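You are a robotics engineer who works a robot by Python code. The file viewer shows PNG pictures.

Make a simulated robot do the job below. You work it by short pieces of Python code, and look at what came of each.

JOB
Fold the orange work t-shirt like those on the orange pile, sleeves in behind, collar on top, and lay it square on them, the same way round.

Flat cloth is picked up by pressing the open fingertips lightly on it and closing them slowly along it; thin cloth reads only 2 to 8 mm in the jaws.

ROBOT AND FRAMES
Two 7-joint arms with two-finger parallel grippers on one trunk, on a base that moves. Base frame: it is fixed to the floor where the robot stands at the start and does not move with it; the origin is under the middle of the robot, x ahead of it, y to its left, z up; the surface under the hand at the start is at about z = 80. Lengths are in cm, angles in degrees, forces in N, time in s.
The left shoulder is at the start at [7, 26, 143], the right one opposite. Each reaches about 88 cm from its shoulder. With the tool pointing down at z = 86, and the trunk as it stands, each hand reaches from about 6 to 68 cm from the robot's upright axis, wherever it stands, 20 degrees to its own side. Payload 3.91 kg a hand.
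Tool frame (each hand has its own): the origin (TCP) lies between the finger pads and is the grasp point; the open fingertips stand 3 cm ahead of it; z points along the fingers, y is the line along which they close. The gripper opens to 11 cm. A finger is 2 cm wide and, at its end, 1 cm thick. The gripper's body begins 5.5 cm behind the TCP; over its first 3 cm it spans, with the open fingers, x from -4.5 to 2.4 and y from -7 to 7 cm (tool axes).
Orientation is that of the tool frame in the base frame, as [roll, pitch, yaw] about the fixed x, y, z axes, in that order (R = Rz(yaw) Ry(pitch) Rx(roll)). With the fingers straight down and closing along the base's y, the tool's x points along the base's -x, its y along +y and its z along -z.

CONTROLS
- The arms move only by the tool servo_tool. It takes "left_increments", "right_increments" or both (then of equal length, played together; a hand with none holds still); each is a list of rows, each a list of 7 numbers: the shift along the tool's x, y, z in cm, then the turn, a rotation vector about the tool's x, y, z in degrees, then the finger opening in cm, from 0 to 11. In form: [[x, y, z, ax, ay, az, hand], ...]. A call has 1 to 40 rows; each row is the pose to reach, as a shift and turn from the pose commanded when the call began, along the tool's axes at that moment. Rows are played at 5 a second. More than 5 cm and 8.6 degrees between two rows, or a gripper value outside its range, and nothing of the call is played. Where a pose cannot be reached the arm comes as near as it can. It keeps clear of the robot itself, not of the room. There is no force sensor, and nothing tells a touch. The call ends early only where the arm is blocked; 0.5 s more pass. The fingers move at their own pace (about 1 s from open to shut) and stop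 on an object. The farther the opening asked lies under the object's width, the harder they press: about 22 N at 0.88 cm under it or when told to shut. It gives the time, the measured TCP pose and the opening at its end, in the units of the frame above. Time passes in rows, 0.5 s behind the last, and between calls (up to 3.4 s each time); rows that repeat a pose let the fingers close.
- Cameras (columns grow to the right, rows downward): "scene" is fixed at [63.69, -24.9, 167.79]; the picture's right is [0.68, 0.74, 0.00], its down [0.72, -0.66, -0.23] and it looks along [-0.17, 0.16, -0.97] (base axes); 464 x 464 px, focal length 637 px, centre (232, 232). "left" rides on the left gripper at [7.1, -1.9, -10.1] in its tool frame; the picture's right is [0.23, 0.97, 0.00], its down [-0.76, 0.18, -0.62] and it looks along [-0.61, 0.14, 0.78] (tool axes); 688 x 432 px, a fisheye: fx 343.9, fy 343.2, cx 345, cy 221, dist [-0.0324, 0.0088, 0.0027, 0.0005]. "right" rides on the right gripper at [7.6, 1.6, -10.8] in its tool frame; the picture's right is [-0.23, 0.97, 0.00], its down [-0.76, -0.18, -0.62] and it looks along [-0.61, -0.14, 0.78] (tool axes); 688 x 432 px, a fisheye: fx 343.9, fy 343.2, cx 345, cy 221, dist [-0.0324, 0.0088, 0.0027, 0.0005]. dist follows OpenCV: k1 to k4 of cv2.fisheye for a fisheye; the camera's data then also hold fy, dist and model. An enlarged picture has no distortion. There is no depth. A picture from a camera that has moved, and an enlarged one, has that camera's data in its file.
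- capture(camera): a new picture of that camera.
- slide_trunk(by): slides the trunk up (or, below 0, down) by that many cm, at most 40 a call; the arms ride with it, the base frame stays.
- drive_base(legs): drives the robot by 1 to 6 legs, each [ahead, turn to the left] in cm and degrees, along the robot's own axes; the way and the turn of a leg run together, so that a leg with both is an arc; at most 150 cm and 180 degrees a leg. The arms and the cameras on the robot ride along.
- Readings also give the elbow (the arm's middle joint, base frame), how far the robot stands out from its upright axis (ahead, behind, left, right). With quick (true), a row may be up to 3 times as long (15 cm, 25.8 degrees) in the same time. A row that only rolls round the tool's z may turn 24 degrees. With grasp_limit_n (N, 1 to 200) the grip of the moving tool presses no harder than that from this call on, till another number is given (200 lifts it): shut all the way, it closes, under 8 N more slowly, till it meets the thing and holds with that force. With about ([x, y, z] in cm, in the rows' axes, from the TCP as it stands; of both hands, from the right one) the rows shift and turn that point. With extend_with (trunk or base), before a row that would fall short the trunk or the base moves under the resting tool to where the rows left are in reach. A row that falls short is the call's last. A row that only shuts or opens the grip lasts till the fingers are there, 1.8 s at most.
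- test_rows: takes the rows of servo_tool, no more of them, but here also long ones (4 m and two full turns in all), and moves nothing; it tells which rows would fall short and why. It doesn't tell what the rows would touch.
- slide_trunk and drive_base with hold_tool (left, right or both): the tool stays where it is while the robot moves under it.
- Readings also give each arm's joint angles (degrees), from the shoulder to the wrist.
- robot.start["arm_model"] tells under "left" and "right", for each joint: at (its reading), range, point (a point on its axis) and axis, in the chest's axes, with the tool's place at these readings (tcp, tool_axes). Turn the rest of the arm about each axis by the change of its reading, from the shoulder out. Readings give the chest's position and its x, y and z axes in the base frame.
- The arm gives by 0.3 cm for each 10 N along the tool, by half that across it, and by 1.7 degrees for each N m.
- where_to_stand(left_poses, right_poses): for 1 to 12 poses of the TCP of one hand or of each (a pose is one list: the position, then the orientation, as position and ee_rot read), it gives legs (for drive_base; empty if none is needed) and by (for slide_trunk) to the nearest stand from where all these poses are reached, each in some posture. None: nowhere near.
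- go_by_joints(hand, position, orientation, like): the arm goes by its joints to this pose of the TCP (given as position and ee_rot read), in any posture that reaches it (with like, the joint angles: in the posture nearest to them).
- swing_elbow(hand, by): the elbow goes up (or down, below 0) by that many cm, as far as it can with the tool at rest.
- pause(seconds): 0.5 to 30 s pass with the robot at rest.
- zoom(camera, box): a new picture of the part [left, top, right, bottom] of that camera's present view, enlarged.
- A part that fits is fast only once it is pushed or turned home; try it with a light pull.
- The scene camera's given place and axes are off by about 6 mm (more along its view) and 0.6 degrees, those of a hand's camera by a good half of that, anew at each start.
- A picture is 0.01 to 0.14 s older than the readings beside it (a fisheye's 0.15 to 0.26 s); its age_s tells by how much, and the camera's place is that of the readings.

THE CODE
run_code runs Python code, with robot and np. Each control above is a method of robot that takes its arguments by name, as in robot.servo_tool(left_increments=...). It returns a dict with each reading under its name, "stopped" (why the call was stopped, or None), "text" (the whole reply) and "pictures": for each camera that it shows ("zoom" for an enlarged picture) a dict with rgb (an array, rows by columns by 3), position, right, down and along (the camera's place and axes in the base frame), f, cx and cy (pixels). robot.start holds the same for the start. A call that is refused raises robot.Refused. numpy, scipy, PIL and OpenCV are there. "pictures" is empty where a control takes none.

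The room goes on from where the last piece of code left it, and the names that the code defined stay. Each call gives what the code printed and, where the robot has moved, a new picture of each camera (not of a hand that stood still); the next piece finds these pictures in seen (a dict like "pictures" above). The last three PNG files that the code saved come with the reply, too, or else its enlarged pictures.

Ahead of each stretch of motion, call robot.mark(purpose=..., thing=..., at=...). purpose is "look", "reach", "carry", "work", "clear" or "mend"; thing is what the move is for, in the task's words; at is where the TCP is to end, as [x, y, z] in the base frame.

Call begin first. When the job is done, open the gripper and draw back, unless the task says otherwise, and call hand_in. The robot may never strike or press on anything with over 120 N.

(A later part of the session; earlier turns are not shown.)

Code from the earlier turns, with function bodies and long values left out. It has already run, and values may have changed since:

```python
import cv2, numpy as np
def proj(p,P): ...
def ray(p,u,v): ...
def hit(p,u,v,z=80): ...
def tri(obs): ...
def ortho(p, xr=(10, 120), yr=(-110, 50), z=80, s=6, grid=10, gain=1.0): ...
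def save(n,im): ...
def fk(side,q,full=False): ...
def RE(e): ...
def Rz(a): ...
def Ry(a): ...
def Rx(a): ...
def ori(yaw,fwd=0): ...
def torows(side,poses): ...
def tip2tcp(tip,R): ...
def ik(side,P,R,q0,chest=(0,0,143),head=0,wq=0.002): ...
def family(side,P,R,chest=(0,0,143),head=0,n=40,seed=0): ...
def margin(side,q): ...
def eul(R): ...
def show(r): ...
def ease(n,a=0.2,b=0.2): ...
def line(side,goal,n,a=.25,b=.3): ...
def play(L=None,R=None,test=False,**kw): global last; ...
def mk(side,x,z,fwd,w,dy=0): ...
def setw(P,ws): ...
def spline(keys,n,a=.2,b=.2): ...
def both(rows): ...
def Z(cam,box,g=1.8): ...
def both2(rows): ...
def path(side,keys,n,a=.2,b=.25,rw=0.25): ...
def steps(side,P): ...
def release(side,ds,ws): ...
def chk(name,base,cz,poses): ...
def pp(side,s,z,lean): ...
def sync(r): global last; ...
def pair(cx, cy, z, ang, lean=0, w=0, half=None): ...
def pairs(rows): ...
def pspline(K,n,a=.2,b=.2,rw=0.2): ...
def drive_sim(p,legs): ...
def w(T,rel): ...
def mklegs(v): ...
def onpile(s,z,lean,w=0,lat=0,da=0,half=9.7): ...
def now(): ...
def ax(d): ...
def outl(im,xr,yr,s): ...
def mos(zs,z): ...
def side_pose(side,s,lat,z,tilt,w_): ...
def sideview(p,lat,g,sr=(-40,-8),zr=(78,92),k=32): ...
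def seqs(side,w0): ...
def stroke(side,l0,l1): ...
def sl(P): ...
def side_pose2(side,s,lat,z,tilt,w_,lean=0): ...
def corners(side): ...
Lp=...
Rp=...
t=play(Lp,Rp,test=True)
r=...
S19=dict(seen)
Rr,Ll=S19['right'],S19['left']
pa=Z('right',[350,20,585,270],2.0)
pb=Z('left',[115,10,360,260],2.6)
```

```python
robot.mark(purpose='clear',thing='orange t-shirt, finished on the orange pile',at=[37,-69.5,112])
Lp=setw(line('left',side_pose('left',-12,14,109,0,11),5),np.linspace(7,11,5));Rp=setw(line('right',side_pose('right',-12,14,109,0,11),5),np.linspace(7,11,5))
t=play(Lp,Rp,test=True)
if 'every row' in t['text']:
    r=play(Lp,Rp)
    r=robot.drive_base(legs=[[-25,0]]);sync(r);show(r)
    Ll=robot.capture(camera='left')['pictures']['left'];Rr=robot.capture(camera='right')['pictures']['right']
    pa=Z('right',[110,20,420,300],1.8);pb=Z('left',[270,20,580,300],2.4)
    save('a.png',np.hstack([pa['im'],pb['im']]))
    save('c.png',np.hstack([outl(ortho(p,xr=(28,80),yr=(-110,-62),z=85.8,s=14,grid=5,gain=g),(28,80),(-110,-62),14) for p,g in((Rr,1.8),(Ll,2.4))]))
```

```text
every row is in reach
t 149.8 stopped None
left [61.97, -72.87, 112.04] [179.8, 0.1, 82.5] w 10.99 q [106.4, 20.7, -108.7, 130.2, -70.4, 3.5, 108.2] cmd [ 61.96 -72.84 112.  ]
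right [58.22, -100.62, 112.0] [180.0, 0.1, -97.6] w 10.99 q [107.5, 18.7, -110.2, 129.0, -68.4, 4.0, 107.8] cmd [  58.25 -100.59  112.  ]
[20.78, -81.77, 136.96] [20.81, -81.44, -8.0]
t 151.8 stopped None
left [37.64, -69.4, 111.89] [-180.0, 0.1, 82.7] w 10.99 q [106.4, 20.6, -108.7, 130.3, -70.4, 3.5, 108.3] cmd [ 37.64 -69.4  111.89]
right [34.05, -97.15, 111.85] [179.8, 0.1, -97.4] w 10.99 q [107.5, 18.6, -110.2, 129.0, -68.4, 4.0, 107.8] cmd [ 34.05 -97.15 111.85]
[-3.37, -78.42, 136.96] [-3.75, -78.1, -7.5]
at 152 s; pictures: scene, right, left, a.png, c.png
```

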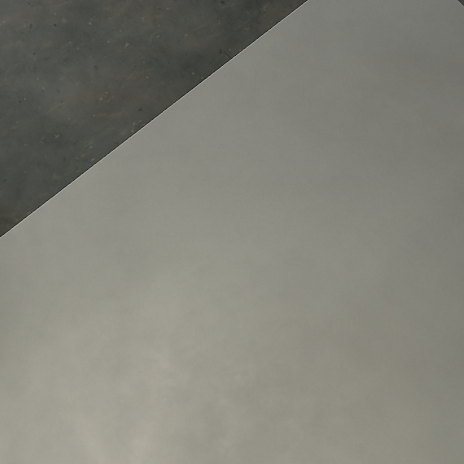

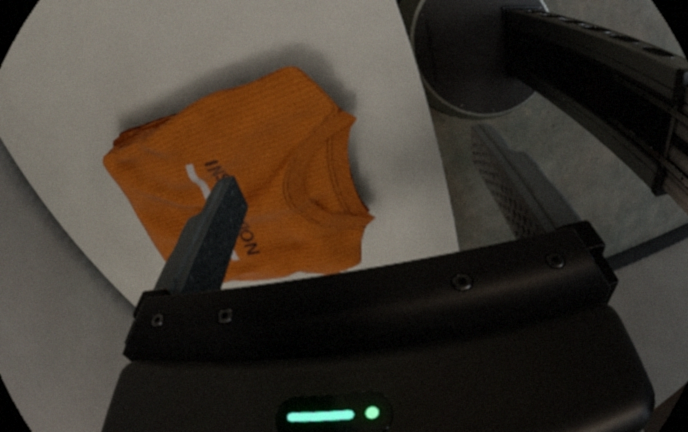

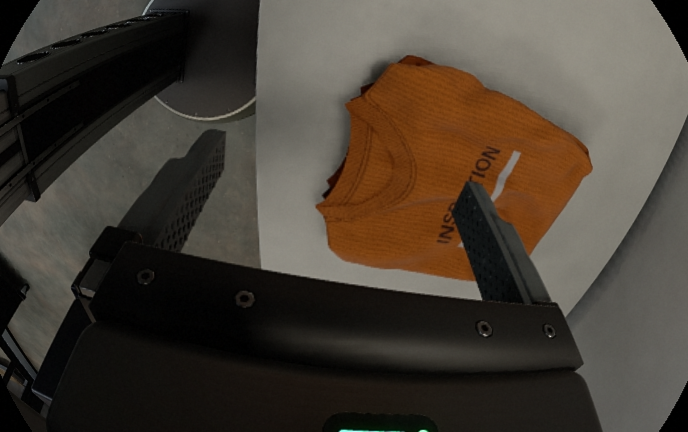

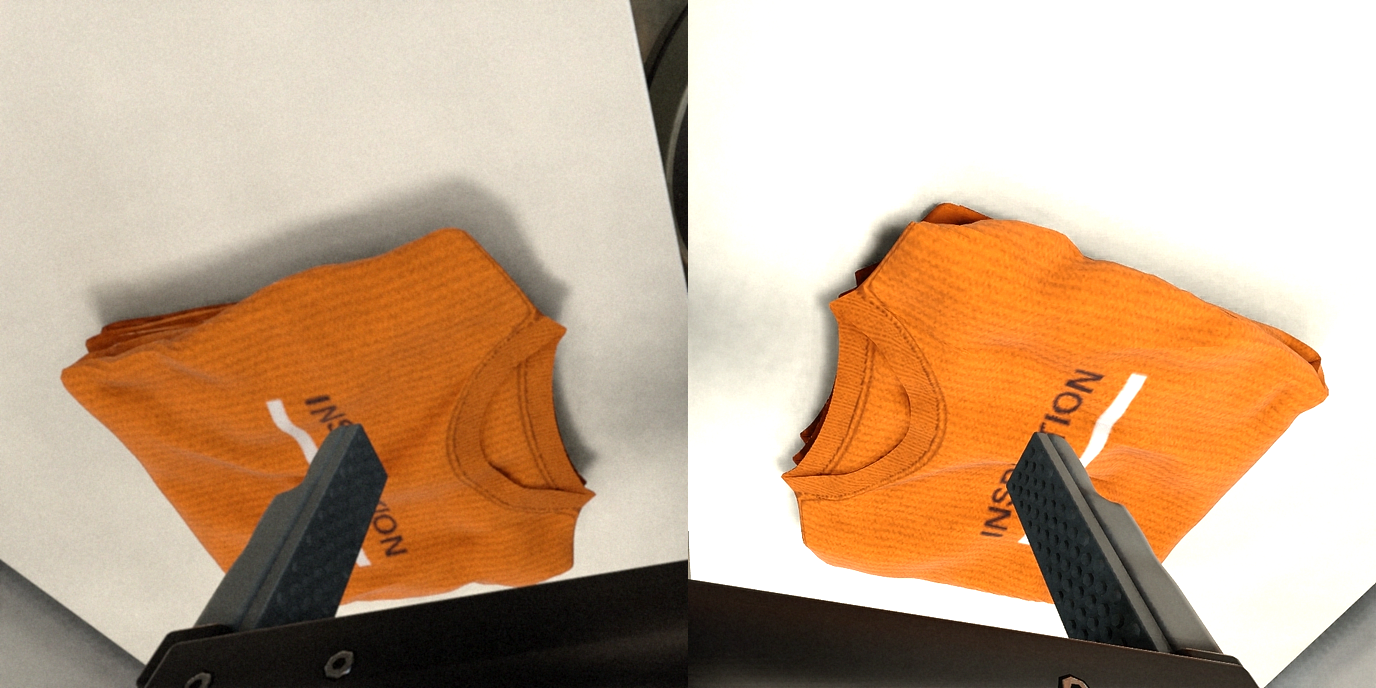

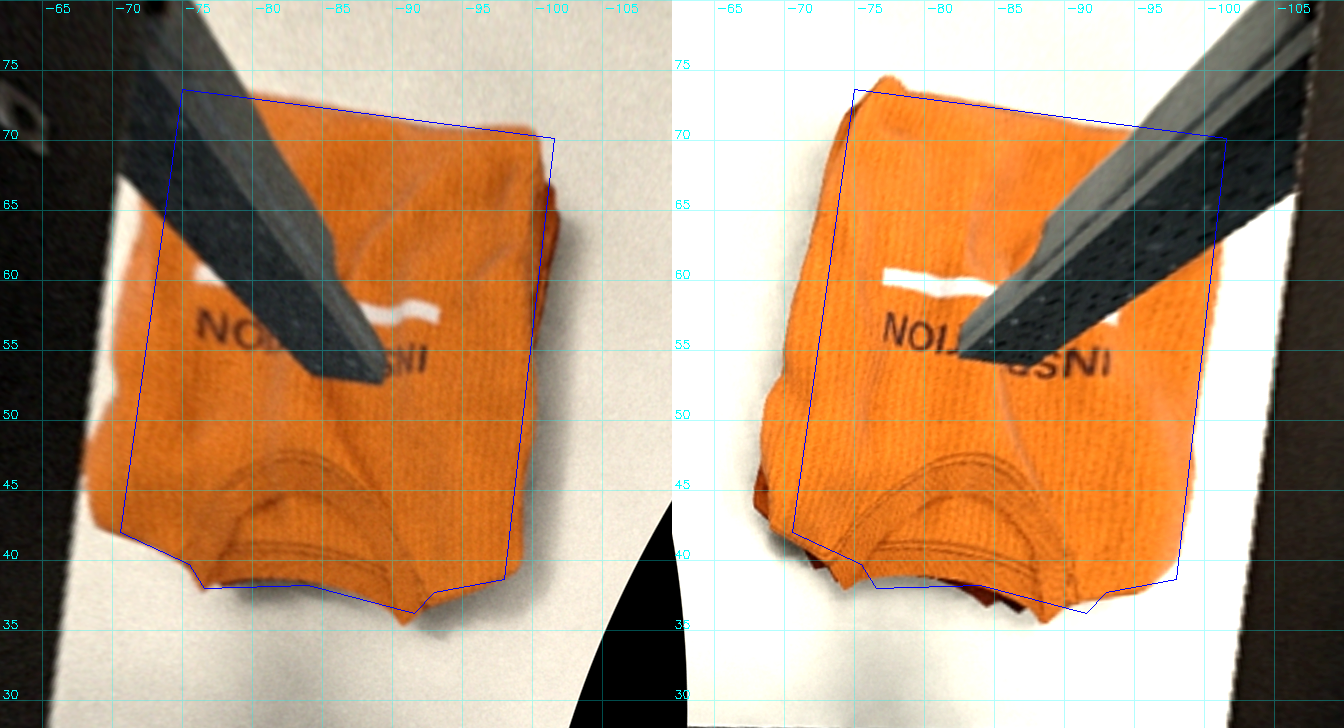

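Request:
hand_in()

```text
Handed in.
```

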